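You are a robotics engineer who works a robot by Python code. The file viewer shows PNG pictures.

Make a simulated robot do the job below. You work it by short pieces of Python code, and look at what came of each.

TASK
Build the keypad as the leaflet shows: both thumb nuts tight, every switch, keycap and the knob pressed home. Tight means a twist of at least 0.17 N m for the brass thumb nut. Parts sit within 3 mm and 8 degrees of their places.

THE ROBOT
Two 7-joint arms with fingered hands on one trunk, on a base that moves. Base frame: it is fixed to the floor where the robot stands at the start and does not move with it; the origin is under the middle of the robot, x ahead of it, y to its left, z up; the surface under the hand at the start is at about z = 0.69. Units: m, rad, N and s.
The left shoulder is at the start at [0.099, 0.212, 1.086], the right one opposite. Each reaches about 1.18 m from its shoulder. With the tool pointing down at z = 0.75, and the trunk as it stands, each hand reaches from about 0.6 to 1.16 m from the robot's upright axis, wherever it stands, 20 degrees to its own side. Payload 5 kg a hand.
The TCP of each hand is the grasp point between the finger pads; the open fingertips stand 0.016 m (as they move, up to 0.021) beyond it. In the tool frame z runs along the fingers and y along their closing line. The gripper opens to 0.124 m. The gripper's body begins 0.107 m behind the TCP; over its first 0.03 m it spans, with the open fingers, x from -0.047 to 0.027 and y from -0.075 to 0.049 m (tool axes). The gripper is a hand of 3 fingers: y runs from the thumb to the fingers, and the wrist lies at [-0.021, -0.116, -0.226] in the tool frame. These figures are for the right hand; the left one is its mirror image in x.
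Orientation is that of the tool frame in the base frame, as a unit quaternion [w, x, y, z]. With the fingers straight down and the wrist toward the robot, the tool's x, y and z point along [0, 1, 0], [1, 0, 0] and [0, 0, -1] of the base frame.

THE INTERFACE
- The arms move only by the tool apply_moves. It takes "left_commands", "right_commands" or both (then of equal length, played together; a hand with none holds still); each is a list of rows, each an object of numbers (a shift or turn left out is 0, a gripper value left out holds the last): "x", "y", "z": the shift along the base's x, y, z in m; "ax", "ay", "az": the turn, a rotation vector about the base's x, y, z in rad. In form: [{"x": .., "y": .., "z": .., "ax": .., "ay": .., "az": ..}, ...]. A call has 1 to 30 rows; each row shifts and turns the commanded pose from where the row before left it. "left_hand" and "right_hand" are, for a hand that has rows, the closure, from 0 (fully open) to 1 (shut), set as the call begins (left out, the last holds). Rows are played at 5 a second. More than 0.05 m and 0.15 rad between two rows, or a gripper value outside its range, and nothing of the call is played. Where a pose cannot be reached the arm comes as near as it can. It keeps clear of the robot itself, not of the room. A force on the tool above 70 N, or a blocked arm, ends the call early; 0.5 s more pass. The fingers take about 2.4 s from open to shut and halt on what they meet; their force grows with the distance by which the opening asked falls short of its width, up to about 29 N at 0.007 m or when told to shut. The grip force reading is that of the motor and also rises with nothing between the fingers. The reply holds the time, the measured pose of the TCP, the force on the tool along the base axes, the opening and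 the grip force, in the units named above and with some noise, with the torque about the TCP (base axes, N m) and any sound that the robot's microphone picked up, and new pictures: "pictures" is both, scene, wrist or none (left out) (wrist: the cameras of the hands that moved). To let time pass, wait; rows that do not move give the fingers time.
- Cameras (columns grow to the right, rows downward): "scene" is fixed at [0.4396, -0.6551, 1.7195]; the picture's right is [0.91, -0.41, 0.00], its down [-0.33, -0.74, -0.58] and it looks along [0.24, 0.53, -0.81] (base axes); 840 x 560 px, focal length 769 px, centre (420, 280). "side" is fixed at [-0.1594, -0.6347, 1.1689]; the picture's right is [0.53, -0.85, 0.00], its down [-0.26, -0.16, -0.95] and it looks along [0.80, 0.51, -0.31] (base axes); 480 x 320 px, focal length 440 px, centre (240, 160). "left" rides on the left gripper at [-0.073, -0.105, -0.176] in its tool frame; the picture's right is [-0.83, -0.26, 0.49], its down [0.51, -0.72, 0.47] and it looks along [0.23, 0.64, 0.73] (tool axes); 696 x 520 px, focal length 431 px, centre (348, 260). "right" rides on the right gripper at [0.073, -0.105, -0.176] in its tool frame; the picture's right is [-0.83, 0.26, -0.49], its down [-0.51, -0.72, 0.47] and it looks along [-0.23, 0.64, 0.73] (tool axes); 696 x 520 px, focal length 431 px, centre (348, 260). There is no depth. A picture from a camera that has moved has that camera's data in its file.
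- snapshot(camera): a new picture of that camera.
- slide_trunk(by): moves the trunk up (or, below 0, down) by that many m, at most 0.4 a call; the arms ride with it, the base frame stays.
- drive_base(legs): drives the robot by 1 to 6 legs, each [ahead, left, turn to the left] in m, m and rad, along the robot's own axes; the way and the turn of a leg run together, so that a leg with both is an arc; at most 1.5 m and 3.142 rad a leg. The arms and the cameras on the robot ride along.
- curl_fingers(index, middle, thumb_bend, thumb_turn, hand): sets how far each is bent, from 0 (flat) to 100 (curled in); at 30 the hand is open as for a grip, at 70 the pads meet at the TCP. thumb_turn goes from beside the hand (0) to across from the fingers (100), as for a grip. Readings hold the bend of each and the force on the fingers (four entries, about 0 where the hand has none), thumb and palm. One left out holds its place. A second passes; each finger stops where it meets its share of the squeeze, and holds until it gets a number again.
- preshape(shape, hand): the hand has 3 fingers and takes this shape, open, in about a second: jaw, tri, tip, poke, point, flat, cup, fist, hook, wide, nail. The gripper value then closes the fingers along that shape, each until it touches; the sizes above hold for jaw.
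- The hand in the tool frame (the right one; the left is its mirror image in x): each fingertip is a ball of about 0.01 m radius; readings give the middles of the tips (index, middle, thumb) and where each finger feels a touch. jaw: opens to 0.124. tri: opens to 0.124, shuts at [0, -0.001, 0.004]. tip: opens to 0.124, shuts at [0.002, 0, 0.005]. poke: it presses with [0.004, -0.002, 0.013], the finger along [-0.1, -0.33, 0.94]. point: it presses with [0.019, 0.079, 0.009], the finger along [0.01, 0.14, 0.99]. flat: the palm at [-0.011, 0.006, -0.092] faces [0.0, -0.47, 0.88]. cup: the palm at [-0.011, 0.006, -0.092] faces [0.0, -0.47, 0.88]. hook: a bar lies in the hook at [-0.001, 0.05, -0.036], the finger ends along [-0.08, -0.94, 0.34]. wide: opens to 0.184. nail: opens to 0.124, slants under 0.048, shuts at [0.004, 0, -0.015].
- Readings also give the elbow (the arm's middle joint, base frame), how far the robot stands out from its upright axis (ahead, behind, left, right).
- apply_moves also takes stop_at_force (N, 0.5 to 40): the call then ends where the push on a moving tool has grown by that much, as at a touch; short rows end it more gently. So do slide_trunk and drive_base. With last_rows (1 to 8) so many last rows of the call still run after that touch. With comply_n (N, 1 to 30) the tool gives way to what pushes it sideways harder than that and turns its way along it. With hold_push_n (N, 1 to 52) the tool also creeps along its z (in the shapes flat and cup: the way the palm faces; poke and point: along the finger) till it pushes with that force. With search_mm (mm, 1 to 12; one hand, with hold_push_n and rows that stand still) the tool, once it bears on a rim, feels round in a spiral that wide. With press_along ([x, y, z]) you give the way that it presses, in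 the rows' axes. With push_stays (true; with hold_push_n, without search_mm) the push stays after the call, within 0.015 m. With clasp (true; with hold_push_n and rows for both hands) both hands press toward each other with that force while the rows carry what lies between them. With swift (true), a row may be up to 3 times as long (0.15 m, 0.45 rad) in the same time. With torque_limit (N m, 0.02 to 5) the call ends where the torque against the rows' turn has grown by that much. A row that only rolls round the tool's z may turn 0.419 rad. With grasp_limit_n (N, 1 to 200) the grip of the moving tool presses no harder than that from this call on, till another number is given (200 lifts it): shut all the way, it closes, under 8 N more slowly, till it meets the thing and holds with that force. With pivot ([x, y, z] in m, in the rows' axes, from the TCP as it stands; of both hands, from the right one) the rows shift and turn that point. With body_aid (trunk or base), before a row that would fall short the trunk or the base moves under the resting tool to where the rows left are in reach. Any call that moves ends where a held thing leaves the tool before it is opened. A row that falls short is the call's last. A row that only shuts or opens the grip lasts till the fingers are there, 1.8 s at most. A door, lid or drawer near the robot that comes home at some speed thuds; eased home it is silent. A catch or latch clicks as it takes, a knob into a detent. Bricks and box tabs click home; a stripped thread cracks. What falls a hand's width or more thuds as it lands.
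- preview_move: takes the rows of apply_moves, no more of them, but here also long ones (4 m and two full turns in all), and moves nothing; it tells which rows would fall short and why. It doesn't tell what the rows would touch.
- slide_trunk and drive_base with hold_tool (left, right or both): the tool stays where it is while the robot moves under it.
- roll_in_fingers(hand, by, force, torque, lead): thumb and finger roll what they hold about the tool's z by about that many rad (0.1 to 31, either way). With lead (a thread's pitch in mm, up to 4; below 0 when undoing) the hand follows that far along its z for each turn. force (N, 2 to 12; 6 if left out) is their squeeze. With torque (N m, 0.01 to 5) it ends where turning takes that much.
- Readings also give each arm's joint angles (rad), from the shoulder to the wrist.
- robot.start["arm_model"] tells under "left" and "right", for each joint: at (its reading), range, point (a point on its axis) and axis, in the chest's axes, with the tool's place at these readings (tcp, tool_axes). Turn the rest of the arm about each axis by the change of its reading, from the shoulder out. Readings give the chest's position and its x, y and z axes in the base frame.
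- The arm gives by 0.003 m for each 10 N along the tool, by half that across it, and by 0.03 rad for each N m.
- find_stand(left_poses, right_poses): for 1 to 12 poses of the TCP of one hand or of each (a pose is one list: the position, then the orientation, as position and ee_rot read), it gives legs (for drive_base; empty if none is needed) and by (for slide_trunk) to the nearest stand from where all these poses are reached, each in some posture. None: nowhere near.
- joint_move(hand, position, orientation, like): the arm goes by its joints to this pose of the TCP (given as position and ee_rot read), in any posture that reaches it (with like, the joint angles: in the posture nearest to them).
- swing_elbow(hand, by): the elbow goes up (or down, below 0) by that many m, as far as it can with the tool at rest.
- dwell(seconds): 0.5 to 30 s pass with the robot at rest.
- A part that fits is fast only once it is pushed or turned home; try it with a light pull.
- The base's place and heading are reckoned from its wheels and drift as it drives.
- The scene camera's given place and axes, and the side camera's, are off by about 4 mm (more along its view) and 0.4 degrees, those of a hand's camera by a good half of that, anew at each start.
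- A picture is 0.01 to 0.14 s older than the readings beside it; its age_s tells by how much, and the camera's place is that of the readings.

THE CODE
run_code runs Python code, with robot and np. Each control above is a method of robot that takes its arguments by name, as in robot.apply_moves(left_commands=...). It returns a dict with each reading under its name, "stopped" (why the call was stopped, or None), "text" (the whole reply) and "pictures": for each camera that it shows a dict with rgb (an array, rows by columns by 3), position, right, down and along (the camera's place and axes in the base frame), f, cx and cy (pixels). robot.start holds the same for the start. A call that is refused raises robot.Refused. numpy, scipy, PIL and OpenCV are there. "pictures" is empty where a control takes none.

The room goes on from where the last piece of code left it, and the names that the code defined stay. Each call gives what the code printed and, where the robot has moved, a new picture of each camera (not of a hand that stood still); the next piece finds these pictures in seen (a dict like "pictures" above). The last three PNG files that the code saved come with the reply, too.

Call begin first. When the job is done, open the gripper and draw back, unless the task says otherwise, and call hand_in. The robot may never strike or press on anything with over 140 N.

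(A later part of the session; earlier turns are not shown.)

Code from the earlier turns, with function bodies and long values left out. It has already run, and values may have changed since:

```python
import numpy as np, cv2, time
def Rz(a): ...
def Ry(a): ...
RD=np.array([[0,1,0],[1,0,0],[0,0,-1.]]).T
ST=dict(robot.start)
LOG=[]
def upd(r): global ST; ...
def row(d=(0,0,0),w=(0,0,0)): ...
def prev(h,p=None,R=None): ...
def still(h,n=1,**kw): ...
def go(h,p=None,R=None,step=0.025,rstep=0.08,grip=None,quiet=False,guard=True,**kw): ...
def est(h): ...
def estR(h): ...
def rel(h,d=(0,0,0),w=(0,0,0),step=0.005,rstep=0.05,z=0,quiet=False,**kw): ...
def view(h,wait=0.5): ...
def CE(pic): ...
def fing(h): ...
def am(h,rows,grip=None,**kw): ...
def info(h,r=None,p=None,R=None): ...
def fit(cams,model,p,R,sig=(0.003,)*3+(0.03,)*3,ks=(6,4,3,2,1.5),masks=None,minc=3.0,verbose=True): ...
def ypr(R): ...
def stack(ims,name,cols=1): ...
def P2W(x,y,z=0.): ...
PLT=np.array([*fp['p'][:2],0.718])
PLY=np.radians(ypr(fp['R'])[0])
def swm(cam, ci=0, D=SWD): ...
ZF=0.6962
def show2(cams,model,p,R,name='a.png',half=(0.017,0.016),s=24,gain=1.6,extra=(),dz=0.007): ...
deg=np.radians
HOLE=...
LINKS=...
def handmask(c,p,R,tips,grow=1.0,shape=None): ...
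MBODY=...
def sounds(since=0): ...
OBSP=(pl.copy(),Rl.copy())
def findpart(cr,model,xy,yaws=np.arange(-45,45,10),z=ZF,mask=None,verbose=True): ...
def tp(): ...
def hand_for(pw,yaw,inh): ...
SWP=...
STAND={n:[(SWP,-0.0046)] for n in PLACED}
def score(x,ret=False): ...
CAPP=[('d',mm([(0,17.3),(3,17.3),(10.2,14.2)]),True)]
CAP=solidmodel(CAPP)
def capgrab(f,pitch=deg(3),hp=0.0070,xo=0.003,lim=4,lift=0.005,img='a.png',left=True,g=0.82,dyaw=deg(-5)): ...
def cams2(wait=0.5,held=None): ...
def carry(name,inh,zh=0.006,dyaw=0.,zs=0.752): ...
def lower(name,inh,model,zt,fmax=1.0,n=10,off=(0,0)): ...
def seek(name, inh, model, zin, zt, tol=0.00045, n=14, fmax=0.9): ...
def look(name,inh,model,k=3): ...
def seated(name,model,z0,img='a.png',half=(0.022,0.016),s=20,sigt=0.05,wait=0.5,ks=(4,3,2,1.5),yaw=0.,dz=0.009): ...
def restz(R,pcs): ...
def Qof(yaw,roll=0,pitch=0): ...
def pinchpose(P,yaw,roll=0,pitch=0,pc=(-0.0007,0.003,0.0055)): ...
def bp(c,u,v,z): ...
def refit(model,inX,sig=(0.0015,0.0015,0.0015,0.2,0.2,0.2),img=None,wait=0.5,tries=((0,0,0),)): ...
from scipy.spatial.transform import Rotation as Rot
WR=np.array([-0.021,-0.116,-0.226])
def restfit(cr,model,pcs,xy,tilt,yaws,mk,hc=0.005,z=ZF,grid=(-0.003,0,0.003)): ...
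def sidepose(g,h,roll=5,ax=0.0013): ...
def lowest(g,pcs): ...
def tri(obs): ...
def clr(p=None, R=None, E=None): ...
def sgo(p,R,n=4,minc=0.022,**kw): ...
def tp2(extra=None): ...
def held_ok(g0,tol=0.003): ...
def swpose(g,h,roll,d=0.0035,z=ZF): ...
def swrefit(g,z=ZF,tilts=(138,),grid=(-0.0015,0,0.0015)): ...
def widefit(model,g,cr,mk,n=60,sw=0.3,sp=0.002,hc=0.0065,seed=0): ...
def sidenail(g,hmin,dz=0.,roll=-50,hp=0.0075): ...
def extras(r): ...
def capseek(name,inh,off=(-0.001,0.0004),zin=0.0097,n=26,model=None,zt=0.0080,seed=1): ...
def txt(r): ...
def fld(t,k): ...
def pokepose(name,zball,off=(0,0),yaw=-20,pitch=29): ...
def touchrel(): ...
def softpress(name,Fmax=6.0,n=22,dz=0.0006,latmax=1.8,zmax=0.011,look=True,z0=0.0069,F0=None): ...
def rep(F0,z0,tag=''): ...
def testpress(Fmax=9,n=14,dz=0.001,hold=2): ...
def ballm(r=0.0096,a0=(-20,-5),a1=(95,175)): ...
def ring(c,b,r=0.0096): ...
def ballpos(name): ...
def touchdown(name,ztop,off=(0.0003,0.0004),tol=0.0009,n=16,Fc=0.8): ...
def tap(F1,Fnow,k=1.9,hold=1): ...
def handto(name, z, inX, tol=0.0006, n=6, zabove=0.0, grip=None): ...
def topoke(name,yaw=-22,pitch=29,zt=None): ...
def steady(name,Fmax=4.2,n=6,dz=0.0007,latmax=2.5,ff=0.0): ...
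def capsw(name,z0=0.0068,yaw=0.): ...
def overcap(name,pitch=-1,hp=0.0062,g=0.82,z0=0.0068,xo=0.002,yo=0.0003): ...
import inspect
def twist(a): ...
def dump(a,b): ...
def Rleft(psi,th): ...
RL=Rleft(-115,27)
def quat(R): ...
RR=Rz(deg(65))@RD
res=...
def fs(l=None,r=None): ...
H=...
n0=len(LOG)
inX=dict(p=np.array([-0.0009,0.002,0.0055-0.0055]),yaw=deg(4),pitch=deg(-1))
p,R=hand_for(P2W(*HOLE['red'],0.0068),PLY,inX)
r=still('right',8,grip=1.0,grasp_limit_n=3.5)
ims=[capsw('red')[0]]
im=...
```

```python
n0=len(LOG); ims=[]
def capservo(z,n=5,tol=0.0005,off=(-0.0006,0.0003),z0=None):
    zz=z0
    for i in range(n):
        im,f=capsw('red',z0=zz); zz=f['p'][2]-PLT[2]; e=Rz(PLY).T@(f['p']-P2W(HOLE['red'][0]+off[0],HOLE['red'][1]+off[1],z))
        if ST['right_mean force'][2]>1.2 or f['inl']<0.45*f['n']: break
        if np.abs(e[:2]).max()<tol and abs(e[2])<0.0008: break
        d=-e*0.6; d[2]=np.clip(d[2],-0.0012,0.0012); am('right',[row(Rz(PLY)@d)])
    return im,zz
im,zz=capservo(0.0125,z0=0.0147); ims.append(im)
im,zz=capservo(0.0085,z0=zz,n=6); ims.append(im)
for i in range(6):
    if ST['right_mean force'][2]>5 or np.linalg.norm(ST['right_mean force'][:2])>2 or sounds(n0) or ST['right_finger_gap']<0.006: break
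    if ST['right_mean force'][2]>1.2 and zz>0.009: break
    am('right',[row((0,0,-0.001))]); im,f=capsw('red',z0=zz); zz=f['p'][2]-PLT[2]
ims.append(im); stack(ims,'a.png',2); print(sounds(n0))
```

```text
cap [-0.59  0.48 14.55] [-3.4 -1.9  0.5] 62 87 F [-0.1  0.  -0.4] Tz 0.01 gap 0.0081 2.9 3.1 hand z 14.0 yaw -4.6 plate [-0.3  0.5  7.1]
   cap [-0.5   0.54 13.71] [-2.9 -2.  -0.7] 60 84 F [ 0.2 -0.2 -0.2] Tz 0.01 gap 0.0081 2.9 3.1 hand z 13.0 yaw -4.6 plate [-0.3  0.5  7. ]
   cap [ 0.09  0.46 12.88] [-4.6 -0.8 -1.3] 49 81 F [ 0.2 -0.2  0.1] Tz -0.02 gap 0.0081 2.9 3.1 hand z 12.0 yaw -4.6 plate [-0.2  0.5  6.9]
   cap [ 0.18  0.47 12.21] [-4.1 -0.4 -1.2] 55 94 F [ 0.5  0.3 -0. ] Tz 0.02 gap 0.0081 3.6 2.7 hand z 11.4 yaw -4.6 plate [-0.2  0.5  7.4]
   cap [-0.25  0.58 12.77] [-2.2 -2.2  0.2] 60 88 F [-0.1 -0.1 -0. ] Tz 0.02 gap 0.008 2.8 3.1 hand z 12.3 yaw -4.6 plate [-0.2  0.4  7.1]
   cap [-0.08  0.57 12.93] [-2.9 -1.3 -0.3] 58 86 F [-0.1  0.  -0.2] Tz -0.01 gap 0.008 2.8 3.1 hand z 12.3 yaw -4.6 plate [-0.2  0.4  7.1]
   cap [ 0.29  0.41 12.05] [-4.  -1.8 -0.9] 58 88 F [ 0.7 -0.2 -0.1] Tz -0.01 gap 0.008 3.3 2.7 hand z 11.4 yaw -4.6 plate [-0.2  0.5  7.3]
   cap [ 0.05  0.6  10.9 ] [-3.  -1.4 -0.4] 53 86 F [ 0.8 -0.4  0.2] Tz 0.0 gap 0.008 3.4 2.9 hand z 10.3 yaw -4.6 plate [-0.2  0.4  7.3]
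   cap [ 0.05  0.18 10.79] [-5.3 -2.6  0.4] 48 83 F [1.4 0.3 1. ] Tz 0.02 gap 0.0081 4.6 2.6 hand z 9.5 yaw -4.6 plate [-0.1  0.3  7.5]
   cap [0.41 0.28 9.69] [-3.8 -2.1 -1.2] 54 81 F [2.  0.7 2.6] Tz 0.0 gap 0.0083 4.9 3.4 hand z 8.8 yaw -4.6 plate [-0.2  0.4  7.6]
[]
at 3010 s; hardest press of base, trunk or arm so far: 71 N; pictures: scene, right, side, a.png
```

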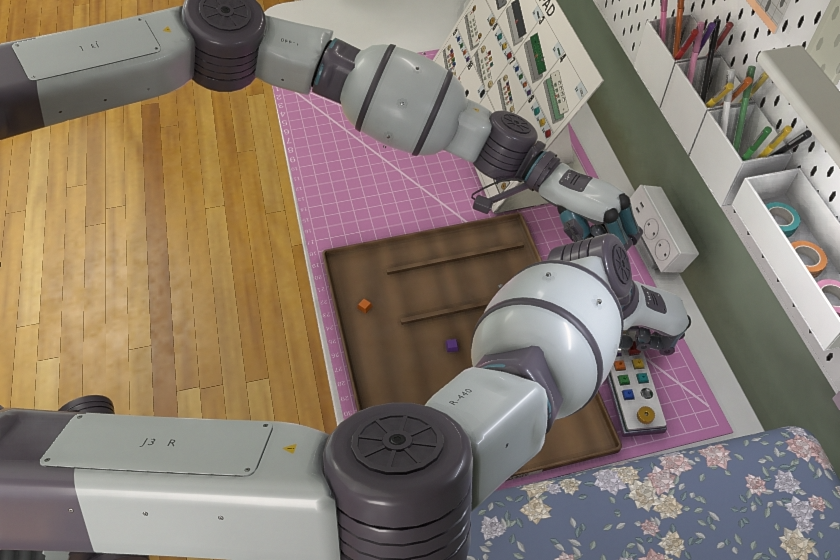

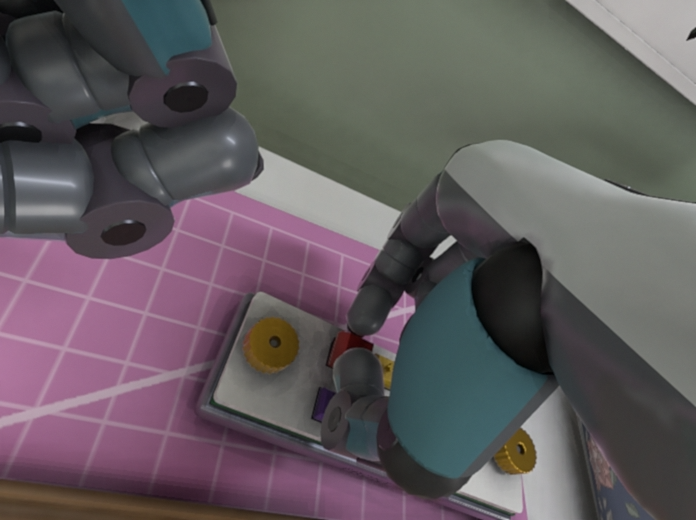

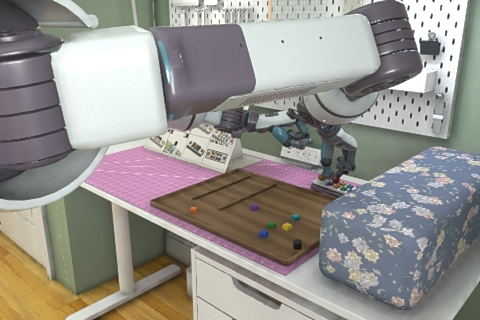

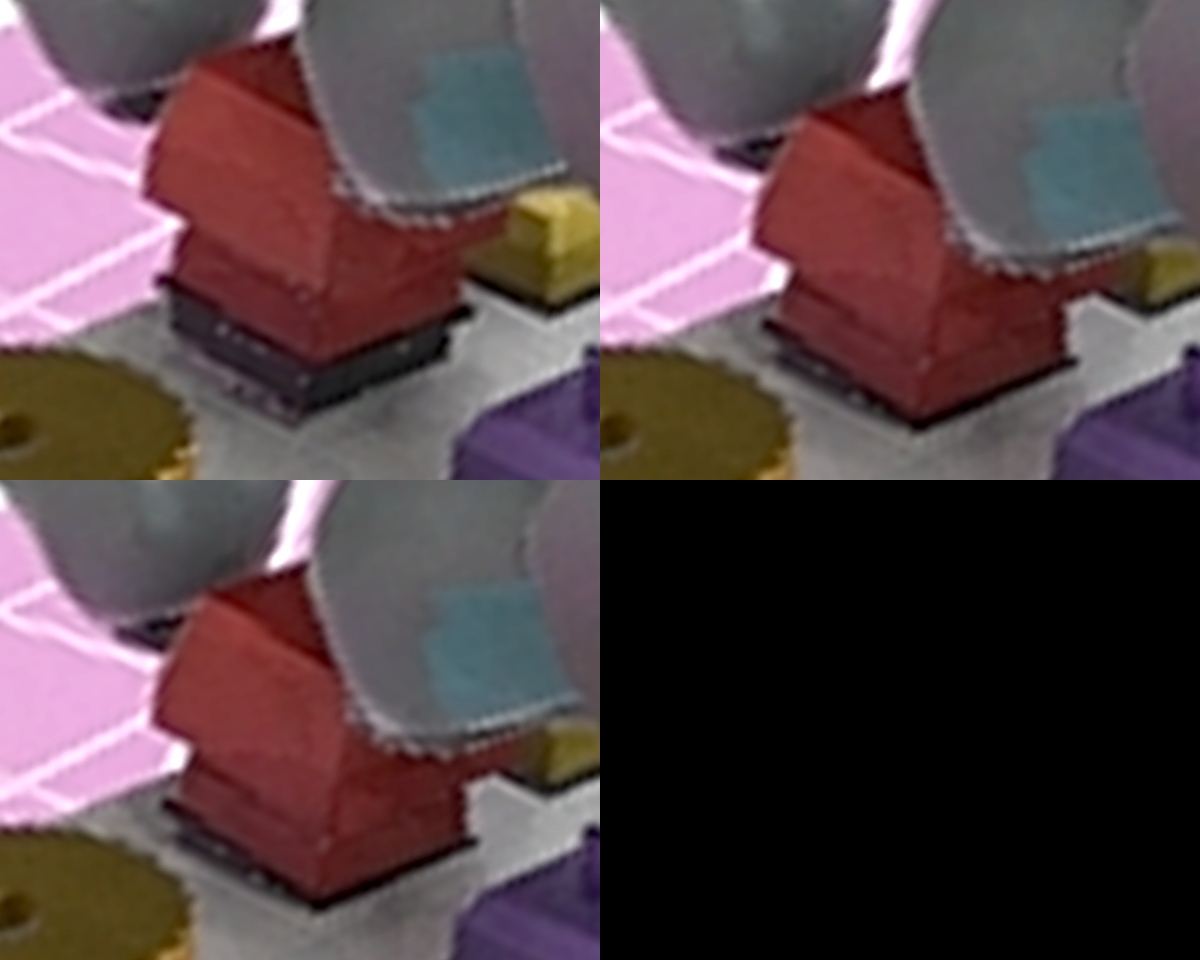

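```python
n0=len(LOG); ims=[]
am('right',[row(Rz(PLY)@np.array([0.0012,0.0003,0]))]); still('right',5,grip=0.83); im,f=capsw('red'); ims.append(im)
if abs(f['p'][2]-PLT[2]-0.007)<0.0008 and f['inl']>0.7*f['n']:
    print(handto('red',0.0068,inX,n=4))
    still('right',3,grip=0.87); r=still('right',8,grip=1.0,grasp_limit_n=7); ims.append(capsw('red')[0])
    for i in range(3):
        if ST['right_mean force'][2]>6 or sounds(n0): break
        am('right',[row((0,0,-0.001))]); im,f=capsw('red')
    ims.append(im)
stack(ims,'a.png',2); print(sounds(n0))
```

```text
cap [-0.91  0.28  7.27] [-0.4  1.6  0.3] 113 135 F [-0.1 -0.2  0. ] Tz -0.02 gap 0.0214 0.1 0.0 hand z 8.8 yaw -4.6 plate [-0.2  0.2  7. ]
   hand off [-1.7 -0.6  2. ] F [-0.1  0.  -0. ] 0.1 0.1
   hand off [-0.3 -0.8 -0.3] F [ 0.  -0.3 -0.4] 0.1 0.0
   hand off [-0.1  0.5  0.9] F [ 0.2  0.  -0.1] 0.1 0.0
   hand off [-0.2 -0.5 -0.1] F [-0.1 -0.6 -0.1] 0.0 0.0
True
   cap [-1.23  0.5   7.26] [ 1.4 -2.   2.1] 79 105 F [ 0.7 -0.2  0.6] Tz -0.01 gap 0.0092 6.0 5.6 hand z 7.0 yaw -4.6 plate [-0.2  0.3  7.3]
   cap [-0.51  0.31  7.03] [-1.3 -1.1  0.5] 87 107 F [ 0.1 -0.4  2.2] Tz 0.0 gap 0.0095 6.1 6.6 hand z 6.7 yaw -4.6 plate [-0.3  0.4  7.5]
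   cap [-0.69  0.42  7.05] [ 0.4 -0.8  0.8] 87 102 F [ 0.6 -0.2  3.6] Tz 0.01 gap 0.0096 6.9 7.2 hand z 6.6 yaw -4.6 plate [-0.2  0.3  7.8]
   cap [-0.73  0.45  7.08] [ 0.8 -0.6  1.2] 74 98 F [ 0.  -0.6  5.3] Tz -0.02 gap 0.0099 7.5 7.7 hand z 6.5 yaw -4.6 plate [-0.1  0.3  7.8]
[]
at 3025 s; hardest press of base, trunk or arm so far: 71 N; pictures: scene, side, a.png
```

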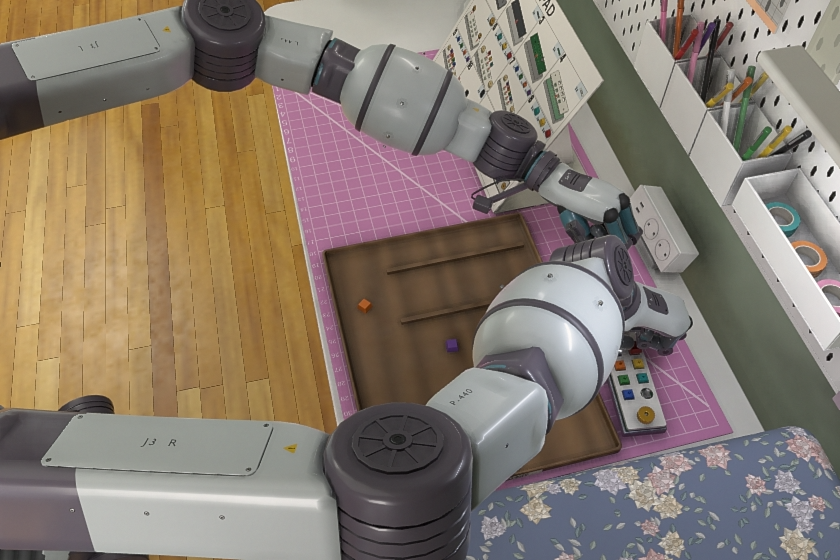

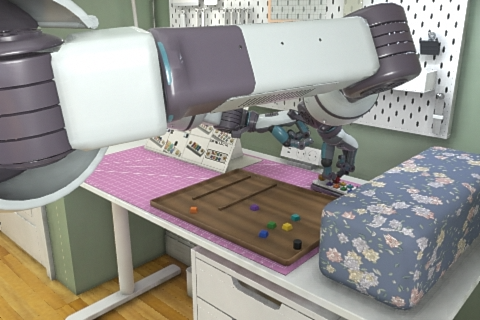

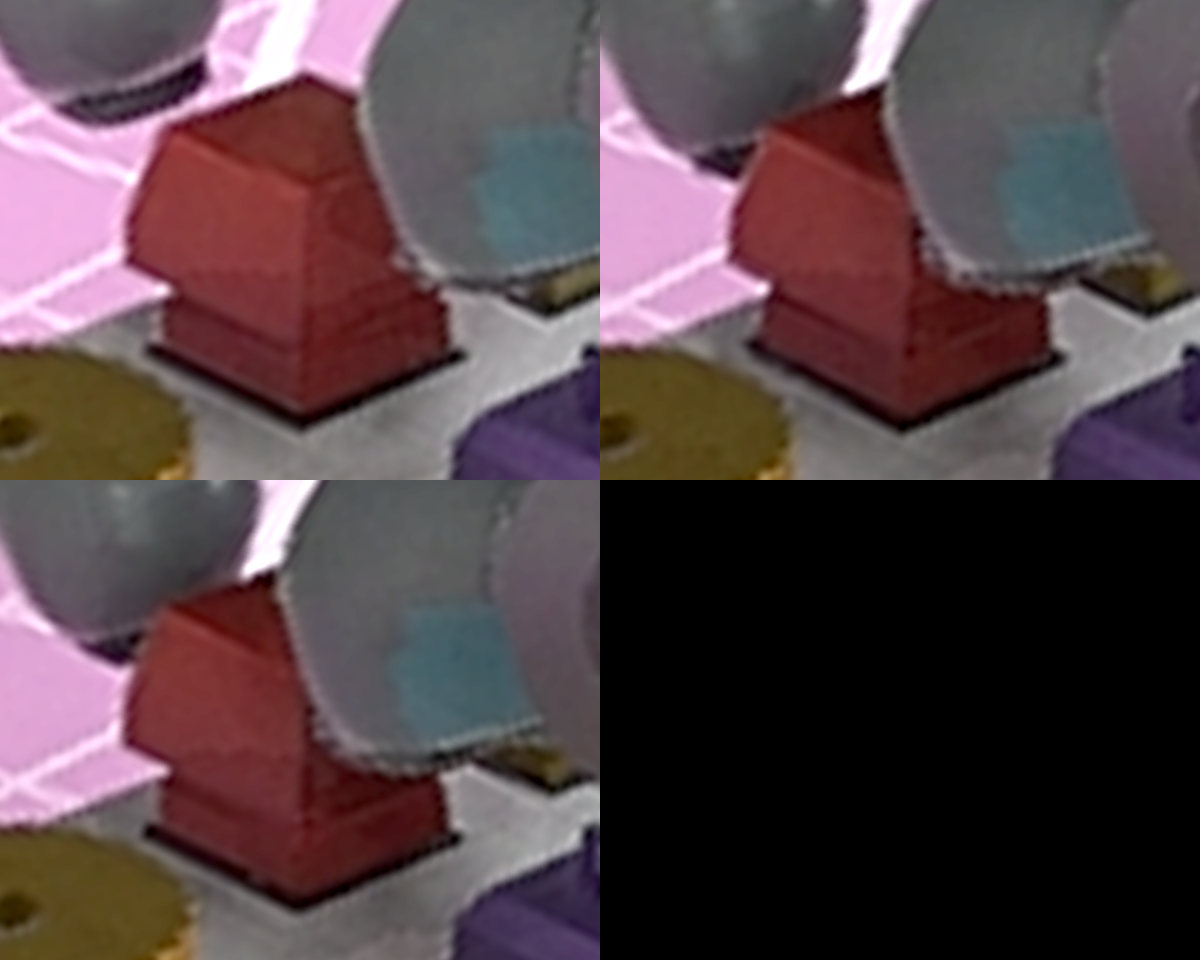

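```python
n0=len(LOG)
rel('right',(0,0,0.003),step=0.001,quiet=True); still('right',4,grip=1.0,grasp_limit_n=4); capsw('red')
g0=ST['right_finger_gap']
rel('right',(0,0,0.008),step=0.0015,quiet=True); im,f=capsw('red',z0=0.0148); 
zc=est('right')[2]-(f['p'][2]-0.0114); print('TCP over switch bottom',zc)
ok=held_ok(g0)
if ok:
    rel('right',(0,0,0.02),step=0.004,quiet=True); ok=held_ok(g0)
if ok:
    Rs=Rz(deg(-15-4))@Ry(deg(1))@RD
    r=sgo([0.81,-0.16,0.756],Rs,3,step=0.012); ok=held_ok(g0)
    r=sgo([0.81,-0.16,ZF+0.0114+0.010],Rs,1,step=0.006,stop_at_force=2); ok=held_ok(g0); info('right')
print(sounds(n0)); del STAND['red']
```

```text
cap [-1.35  0.39  7.4 ] [-1. -3.  1.] 98 113 F [0.1 0.5 1.2] Tz 0.02 gap 0.0099 3.7 4.2 hand z 7.2 yaw -4.6 plate [-0.3  0.5  7.7]
   cap [-0.14  0.53 13.41] [ 0.7 -0.2 -1.1] 84 105 F [ 0.1  0.  -0.1] Tz 0.02 gap 0.0087 2.6 2.5 hand z 14.4 yaw -4.6 plate [-0.3  0.5  7.3]
TCP over switch bottom 0.01382501201050379
   gap 0.0087 2.6 2.5 held
   gap 0.0083 2.5 2.6 held
  stage 1 gap to cover 0.138 table 0.212 bin 0.199 elbow [0.5011, -0.4696, 1.1423] 
  stage 2 gap to cover 0.144 table 0.213 bin 0.259 elbow [0.4891, -0.4845, 1.1532] 
  stage 3 gap to cover 0.149 table 0.214 bin 0.318 elbow [0.4839, -0.4947, 1.158] 
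   gap 0.0075 3.4 3.3 held
  stage 1 gap to cover 0.124 table 0.176 bin 0.320 elbow [0.4888, -0.4864, 1.1343] 
   gap 0.0075 3.4 3.4 held
R t=3037.8 p=[ 0.811  -0.1589  0.7174] est=[ 0.8104 -0.1596  0.7175] F=[0.0, -0.5, 0.2] T=[-0.02, 0.04, 0.0] gap=0.0075 gf=4.0 elz=1.13
[]
at 3038 s; hardest press of base, trunk or arm so far: 71 N; pictures: scene, right, side
```

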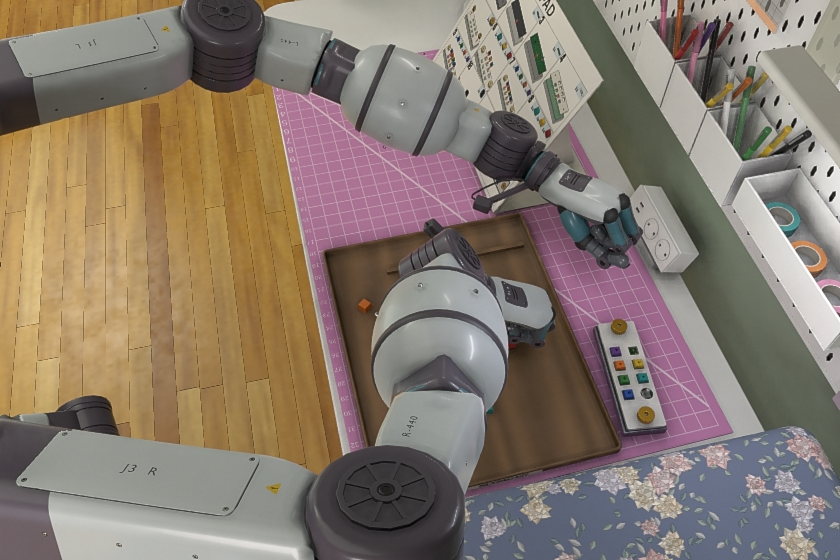

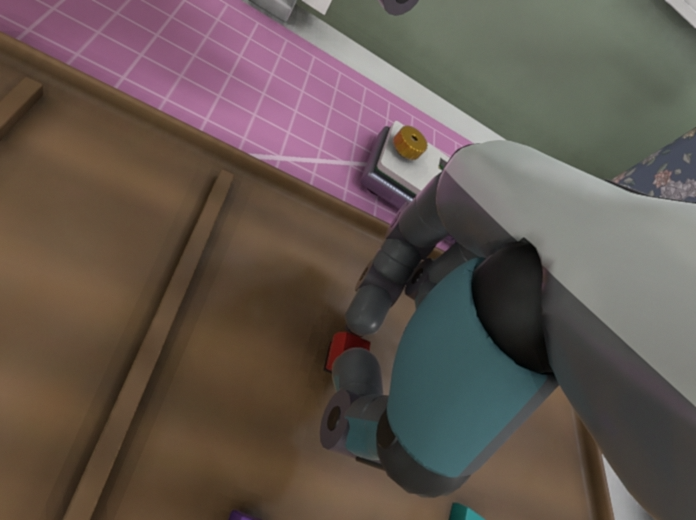

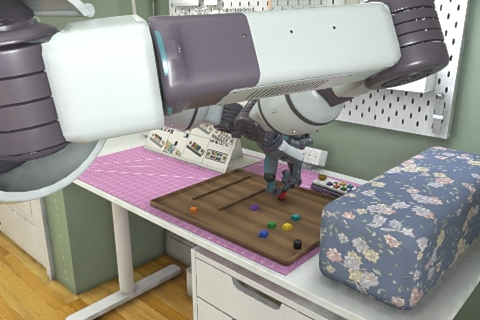

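```python
for i in range(12):
    r=am('right',[row((0,0,-0.001)),row(),row(),row()]); F=ST['right_mean force']; print(np.round(est('right')[2]-ZF,4),F,ST['right_finger_gap'])
    if F[2]>0.7: break
still('right',5,grip=0.82); rel('right',(0,0,0.014),step=0.003,quiet=True)
vr=view('right'); cr=CE(vr); mk=handmask(cr,est('right'),estR('right'),vr['tips'])|MBODY
fS=findpart(cr,CAP,(0.812,-0.158),[-25,-15,-5],z=ZF+0.0114,mask=mk)
show2([cr],CAP,fS['p'],fS['R'],half=(0.03,0.025),s=16,dz=0); print(sounds(n0))
```

```text
0.0205 [-0.07, 0.46, -0.09] 0.0075
0.0199 [-0.28, -0.13, -0.24] 0.0075
0.0188 [-0.42, -0.16, -0.21] 0.0075
0.0179 [-0.08, 0.09, -0.08] 0.0075
0.0169 [0.11, -0.07, -0.2] 0.0075
0.0158 [-0.07, 0.29, -0.19] 0.0075
0.0149 [0.13, -0.34, 0.79] 0.0075
  part [ 0.8106 -0.1568  0.7076] yaw -13.7 inl 50 64
[]
at 3048 s; hardest press of base, trunk or arm so far: 71 N; pictures: scene, right, side, a.png
```

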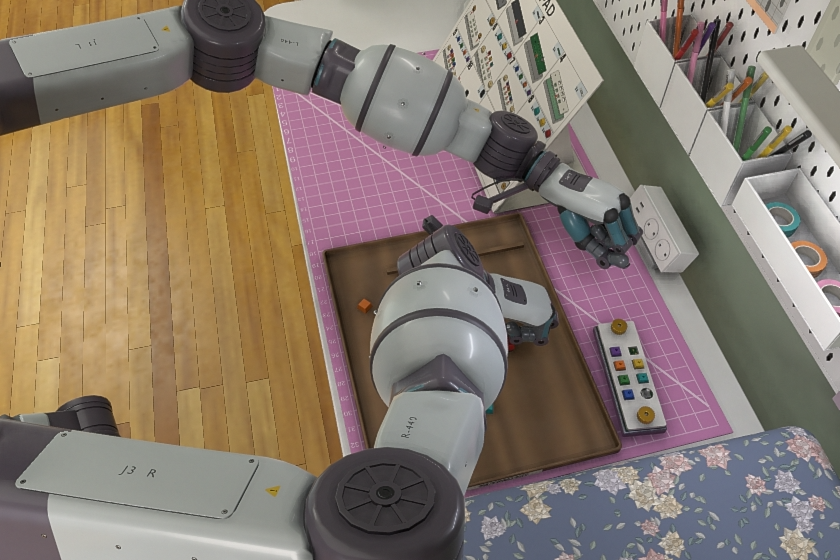

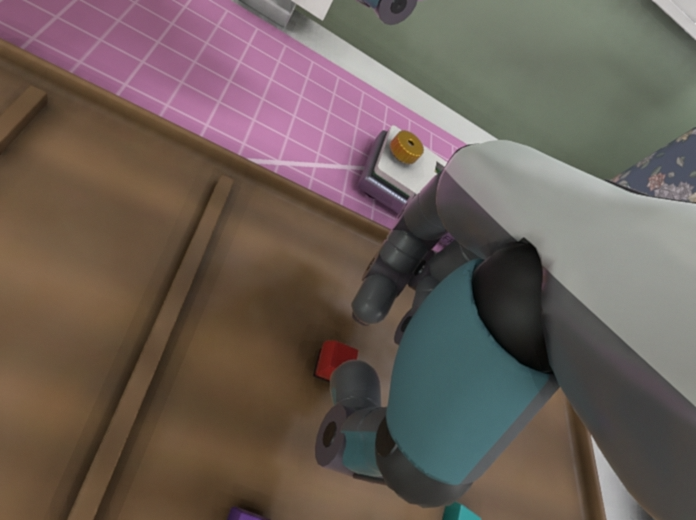

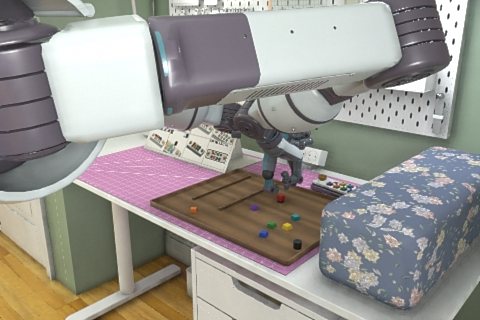

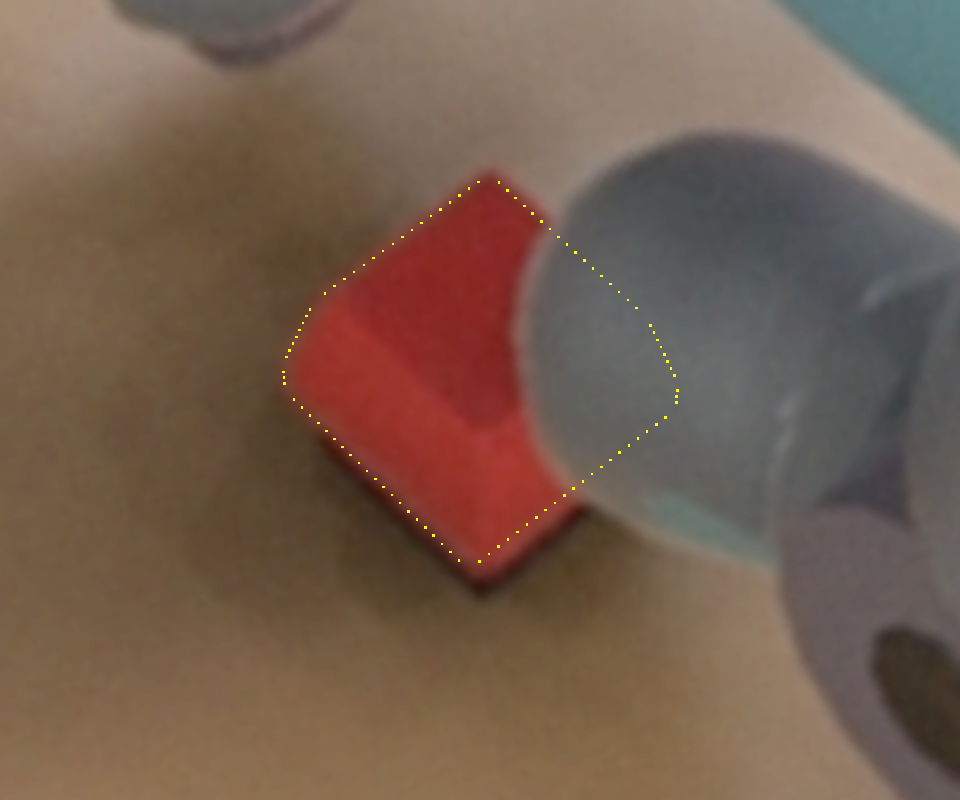

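```python
S=fS['p'].copy(); SY=ypr(fS['R'])[0]
rel('right',(0,0,0.04),step=0.008,quiet=True)
upd(robot.preshape(shape='tip',hand='right'))
for g in (0.75,0.8,0.85,0.9):
    still('right',5,grip=g); print(g,ST['right_finger_gap'],ST['right_fingertips'])
still('right',4,grip=0.78)
RR=Rz(deg(SY+90))@RD
print(prev('right',[S[0],S[1],0.765],RR))
r=sgo([S[0],S[1],0.765],RR,5); info('right'); print(ST['right_joint angles'])
```

```text
0.75 0.032 [[0.0014, 0.0252, 0.0048], [-0.0127, -0.0048, -0.0573], [-0.0002, -0.0264, 0.0029]]
0.8 0.027 [[0.0015, 0.0221, 0.0045], [-0.0127, -0.0048, -0.0573], [0.0001, -0.0217, 0.0029]]
0.85 0.0181 [[0.0015, 0.0199, 0.0047], [-0.0128, -0.0042, -0.0568], [0.0, -0.0198, 0.0045]]
0.9 0.0134 [[0.0034, 0.0157, 0.0053], [-0.0128, -0.0042, -0.0568], [0.0003, -0.0177, 0.0029]]
every row is in reach
right fingertips at the last pose, as now bent (base frame): [[0.815, -0.134, 0.759], [0.823, -0.164, 0.821], [0.805, -0.181, 0.761]]
{'stopped': None, 'text': 'every row is in reach\nright fingertips at the last pose, as now bent (base frame): [[0.815, -0.134, 0.759], [0.823, -0.164, 0.821], [0.805, -0.181, 0.761]]', 'every row is in reach': '', 'right fingertips at the last pose, as now bent (base frame)': [[0.815, -0.134, 0.759], [0.823, -0.164, 0.821], [0.805, -0.181, 0.761]], 'pictures': {}}
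  stage 1 gap to cover 0.137 table 0.222 bin 0.311 elbow [0.4634, -0.5195, 1.1532] 
  stage 2 gap to cover 0.127 table 0.222 bin 0.292 elbow [0.4473, -0.5324, 1.155] 
  stage 3 gap to cover 0.124 table 0.222 bin 0.262 elbow [0.4441, -0.5383, 1.1588] 
  stage 4 gap to cover 0.109 table 0.221 bin 0.227 elbow [0.4431, -0.5457, 1.1254] 
  stage 5 gap to cover 0.100 table 0.220 bin 0.188 elbow [0.4576, -0.5271, 1.093] 
R t=3067.4 p=[ 0.8104 -0.1574  0.7632] est=[ 0.8105 -0.157   0.7643] F=[0.2, -1.0, 0.0] T=[0.01, 0.03, -0.01] gap=0.0259 gf=0.1 elz=1.09
[2.224, 0.798, -1.834, 1.518, 2.093, -0.84, -0.855]
at 3067 s; hardest press of base, trunk or arm so far: 71 N; pictures: scene, right, side
```

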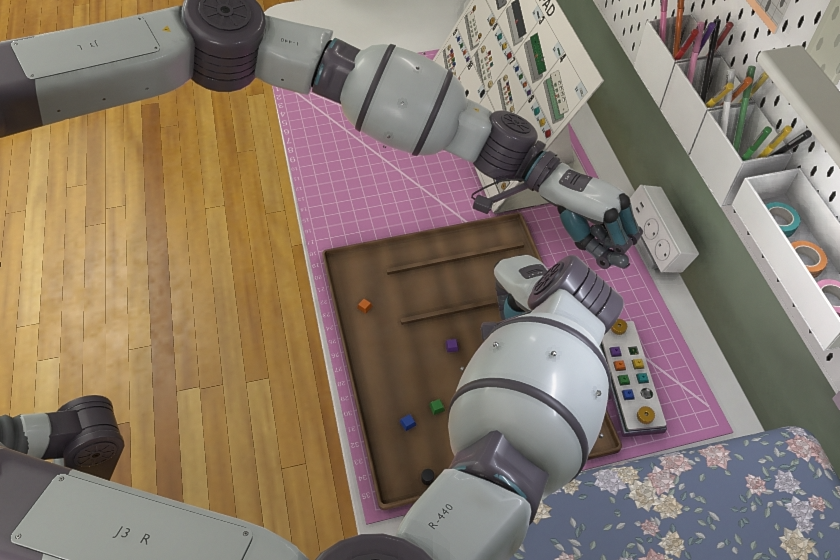

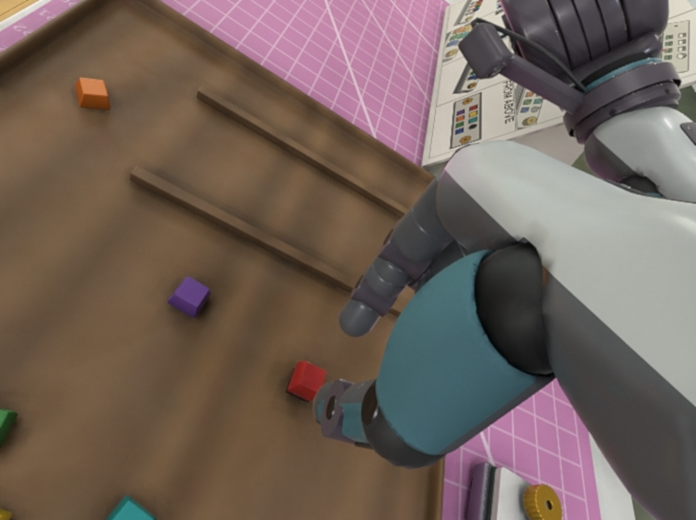

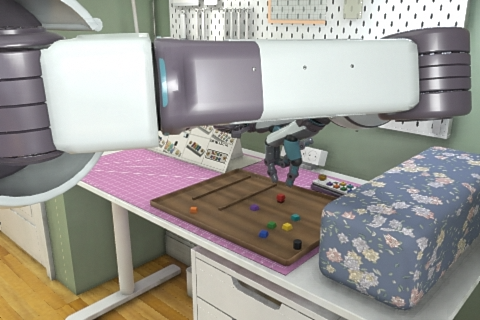

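```python
WL=np.array([0.021,-0.116,-0.226]); print(WR, OBSP)
FA=((0,0.06),(0.05,0.06),(0.1,0.078),(0.15,0.085),(0.2,0.078),(0.27,0.06),(0.35,0.065),(0.43,0.075))
def armballs(h,p=None,R=None):
    p=est(h) if p is None else p; R=estR(h) if R is None else R; E=np.array(ST[h+'_elbow']); m=-1 if h=='left' else 1
    W=p+R@np.array([-0.021*m,-0.116,-0.226]); u=(E-W)/np.linalg.norm(E-W)
    B=[(W+u*s,r) for s,r in FA]
    Hd=[(p+R@np.array([0.073*m,-0.105,-0.176]),0.022),(p+R@np.array([-0.01*m,-0.013,-0.12]),0.05),(p+R@np.array([-0.015*m,-0.07,-0.17]),0.05)]
    return B,Hd
def clrL(p=None,R=None):
    B,Hd=armballs('left',p,R); B2,H2=armballs('right')
    tab=min(q[2]-r-0.708 for q,r in B+Hd if q[0]>0.42)
    lf=min(np.linalg.norm([max(0,0.90-q[0]),max(0,0.08-q[1]),max(0,q[2]-0.87)])-r for q,r in B+Hd)
    rr=min(np.linalg.norm(q-q2)-r-r2 for q,r in B+Hd for q2,r2 in B2+H2)
    return round(float(tab),3),round(float(lf),3),round(float(rr),3),np.round(B[0][0],3)
def lgo(p,R,n=4,minc=(0.0,0.0,0.015),**kw):
    p0,R0=est('left'),estR('left'); w=Rot.from_matrix(R@R0.T).as_rotvec(); r=None
    for i in range(1,n+1):
        pi=p0+(np.asarray(p)-p0)*i/n; Ri=Rot.from_rotvec(w*i/n).as_matrix()@R0; c=clrL(pi,Ri)
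        if any(a<b for a,b in zip(c[:3],minc)): print('  next stage too near',c); return None
        r=go('left',pi,Ri,quiet=True,**{'step':0.015,'rstep':0.07,**kw}); c=clrL()
        print('  stage',i,'gap to table %.3f leaflet %.3f right arm %.3f'%c[:3],'elbow',ST['left_elbow'],r['stopped'] or '',extras(r))
        if r['stopped'] or any(a<b for a,b in zip(c[:3],minc)): return None
    return r
print(clrL(),np.round(estR('left'),2))
RL=Rleft(SY-90,27); PRE=np.array([S[0],S[1],ZF+0.034])-RL[:,2]*0.10
print(PRE,np.degrees(np.linalg.norm(Rot.from_matrix(RL@estR('left').T).as_rotvec())))
p0,R0=est('left'),estR('left'); w=Rot.from_matrix(RL@R0.T).as_rotvec()
for s in np.linspace(0,1,6): print(s,clrL(p0+(PRE+[0.02,0.03,0.05]-p0)*s,Rot.from_rotvec(w*s).as_matrix()@R0))
print(clrL(PRE,RL),clrL(np.array([S[0],S[1],ZF+0.034]),RL))
x=prev('left',PRE+[0.02,0.03,0.05],RL)
```

```text
[-0.021 -0.116 -0.226] (array([ 1.0085, -0.1429,  0.7948]), array([[ 0.863 ,  0.3738,  0.3398],
       [ 0.5052, -0.6386, -0.5805],
       [ 0.    ,  0.6726, -0.74  ]]))
(0.114, -0.046, 0.091, array([0.907, 0.074, 0.883])) [[ 0.86  0.37  0.34]
 [ 0.5  -0.64 -0.58]
 [-0.    0.67 -0.74]]
[ 0.8317 -0.0702  0.7756] 72.58417976291923
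0.0 (0.114, -0.046, 0.091, array([0.907, 0.074, 0.883]))
0.2 (0.122, -0.032, 0.094, array([0.883, 0.097, 0.892]))
0.4 (0.124, -0.021, 0.102, array([0.861, 0.12 , 0.9  ]))
0.6000000000000001 (0.123, -0.015, 0.114, array([0.838, 0.144, 0.905]))
0.8 (0.119, -0.014, 0.13, array([0.814, 0.168, 0.908]))
1.0 (0.113, -0.014, 0.148, array([0.789, 0.192, 0.909]))
(0.063, 0.017, 0.124, array([0.769, 0.162, 0.859])) (0.018, 0.087, 0.067, array([0.748, 0.076, 0.814]))
every row is in reach
left fingertips at the last pose, as now bent (base frame): [[0.859, 0.019, 0.864], [0.86, 0.028, 0.846], [0.874, -0.036, 0.858]]
at 3067 s; hardest press of base, trunk or arm so far: 71 N; pictures: scene, side
```

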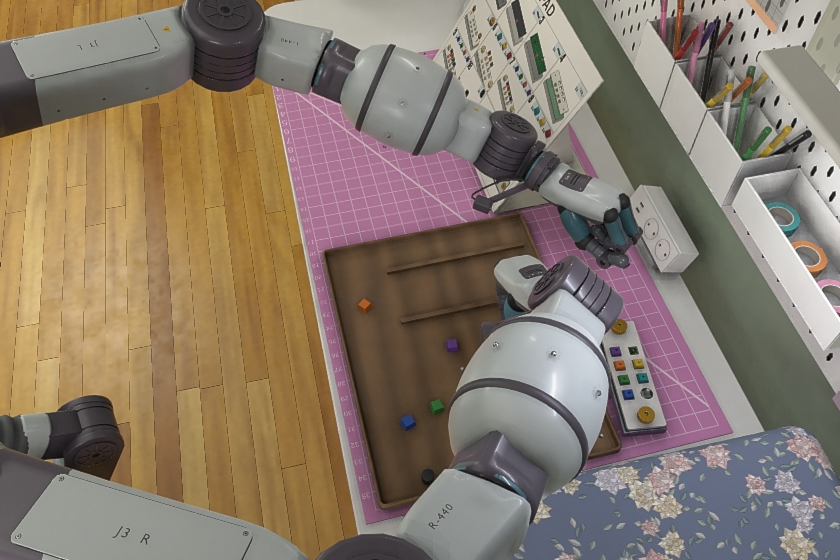

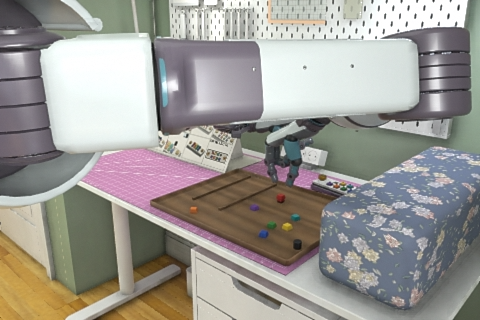

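```python
n0=len(LOG)
r=lgo([0.955,-0.11,0.845],estR('left'),2,minc=(0,-0.05,0.03),stop_at_force=4)
if r: r=lgo(PRE+[0.0,0.02,0.05],RL,5,minc=(0,-0.01,0.03))
if r:
    upd(robot.preshape(shape='tip',hand='left')); still('left',8,grip=0.78)
    r=lgo(PRE,RL,1,minc=(0,-0.01,0.03),stop_at_force=4)
info('left'); print(ST['left_fingertips'],ST['left_joint angles'],sounds(n0))
```

```text
stage 1 gap to table 0.140 leaflet -0.017 right arm 0.083 elbow [0.551, 0.3574, 1.0355]  []
  stage 2 gap to table 0.165 leaflet 0.018 right arm 0.081 elbow [0.538, 0.3934, 1.0487]  []
  stage 1 gap to table 0.162 leaflet 0.015 right arm 0.088 elbow [0.5304, 0.4123, 1.0645]  []
  stage 2 gap to table 0.155 leaflet 0.017 right arm 0.098 elbow [0.525, 0.4283, 1.0872]  []
  stage 3 gap to table 0.142 leaflet 0.014 right arm 0.110 elbow [0.5174, 0.442, 1.0966]  []
  stage 4 gap to table 0.129 leaflet 0.004 right arm 0.121 elbow [0.5127, 0.4541, 1.1191]  []
  stage 5 gap to table 0.115 leaflet 0.007 right arm 0.135 elbow [0.5058, 0.4564, 1.1389]  []
  stage 1 gap to table 0.063 leaflet 0.017 right arm 0.124 elbow [0.5175, 0.4447, 1.0852]  []
L t=3084.9 p=[ 0.833  -0.0712  0.7756] est=[ 0.8322 -0.0706  0.7756] F=[-0.3, 0.4, 0.0] T=[0.0, 0.01, -0.02] gap=0.0298 gf=0.1 elz=1.09
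[[-0.0016, 0.0243, 0.0045], [0.0138, -0.0049, -0.0563], [0.0003, -0.0241, 0.0027]] [2.224, 0.571, -2.131, 1.531, 0.867, 0.232, 1.948] []
at 3085 s; hardest press of base, trunk or arm so far: 71 N; pictures: scene, left, side
```

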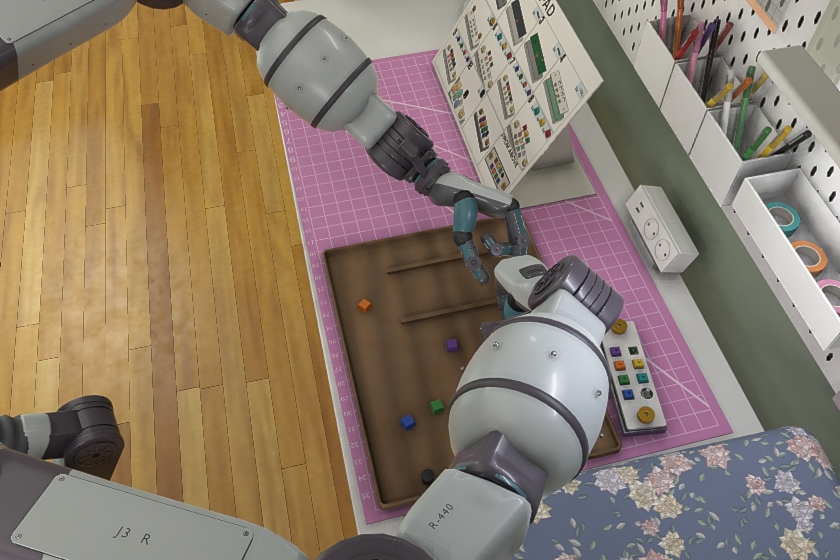

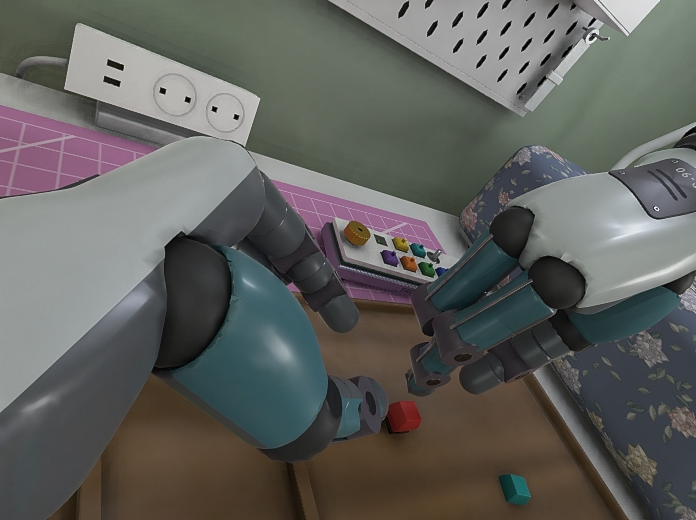

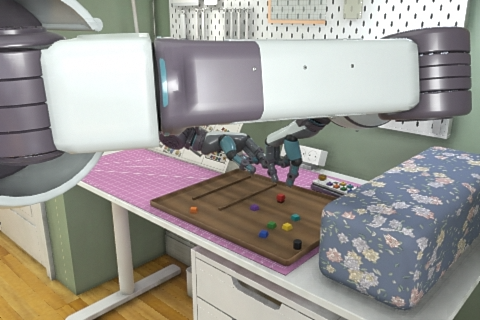

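```python
def align(R,u,ud):
    a=R@u/np.linalg.norm(u); w=np.cross(a,ud); return Rot.from_rotvec(w/np.linalg.norm(w)*np.arcsin(np.linalg.norm(w))).as_matrix()@R
TI,TT=np.array([0.0030,0.0158,0.0050]),np.array([0.0003,-0.0175,0.0032]); MX=np.array([-1,1,1.])
def lmask(c,v): 
    m=handmask(c,est('left'),estR('left'),v['tips'],grow=2,shape='tip'); return m
def both(P,yaw,model=CAP,sig=(0.003,0.003,0.0001,0.002,0.002,0.1),wait=0.5,show=True,half=(0.035,0.028),s=10,dz=0.002,ks=(6,4,3,2,1.5)):
    vr=view('right',wait); vl=view('left',0); cs=[CE(vr),CE(vl)]; ms=[]
    for c,mb in zip(cs,(MBODY,MBODY[:,::-1])):
        ms.append(handmask(c,est('right'),estR('right'),vr['tips'],grow=2)|handmask(c,est('left'),estR('left'),vl['tips'],grow=2,shape='tip')|mb)
    fs=[fit([c],model,P,Rz(yaw),sig=sig,masks=[m],verbose=False,ks=ks) for c,m in zip(cs,ms)]
    for n,f in zip('RL',fs): print('  ',n,np.round(f['p'],4),np.round(ypr(f['R']),1),f['inl'],f['n'])
    ims=[show2([c],model,f['p'],f['R'],name=None,half=half,s=s,dz=dz)[0] for c,f in zip(cs,fs)]
    return fs,cs,ms,ims
fs_,cs,ms,ims=both(S,deg(SY))
S=fs_[0]['p'].copy(); SY=ypr(fs_[0]['R'])[0]; SY=(SY+ypr(fs_[1]['R'])[0])/2
RRa=align(Rz(deg(SY+90))@RD,TI-TT,np.array([np.cos(deg(SY+90)),np.sin(deg(SY+90)),0])); cR=(TI+TT)/2
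pg=S+[0,0,0.0062]-RRa@cR; print(ypr(RRa@RD.T),pg)
r=sgo(pg+[0,0,0.018],RRa,2,step=0.006,stop_at_force=2)
fs_,cs,ms,ims2=both(S,deg(SY)); stack(ims+ims2,'a.png',2)
```

```text
R [ 0.8103 -0.1553  0.7076] [-12.6   0.   -0. ] 45 78
   L [ 0.8091 -0.1571  0.7076] [-11.5   0.    0. ] 80 98
[73.3097 -3.084   0.1249] [ 0.8121 -0.1552  0.7179]
  stage 1 gap to cover 0.085 table 0.203 bin 0.191 elbow [0.4553, -0.53, 1.0843] 
  stage 2 gap to cover 0.067 table 0.185 bin 0.196 elbow [0.4525, -0.5344, 1.0689] 
   R [ 0.81   -0.1552  0.7076] [-13.6  -0.    0. ] 47 71
   L [ 0.8085 -0.1568  0.7076] [-10.  -0.   0.] 60 72
at 3088 s; hardest press of base, trunk or arm so far: 71 N; pictures: scene, right, side, a.png
```

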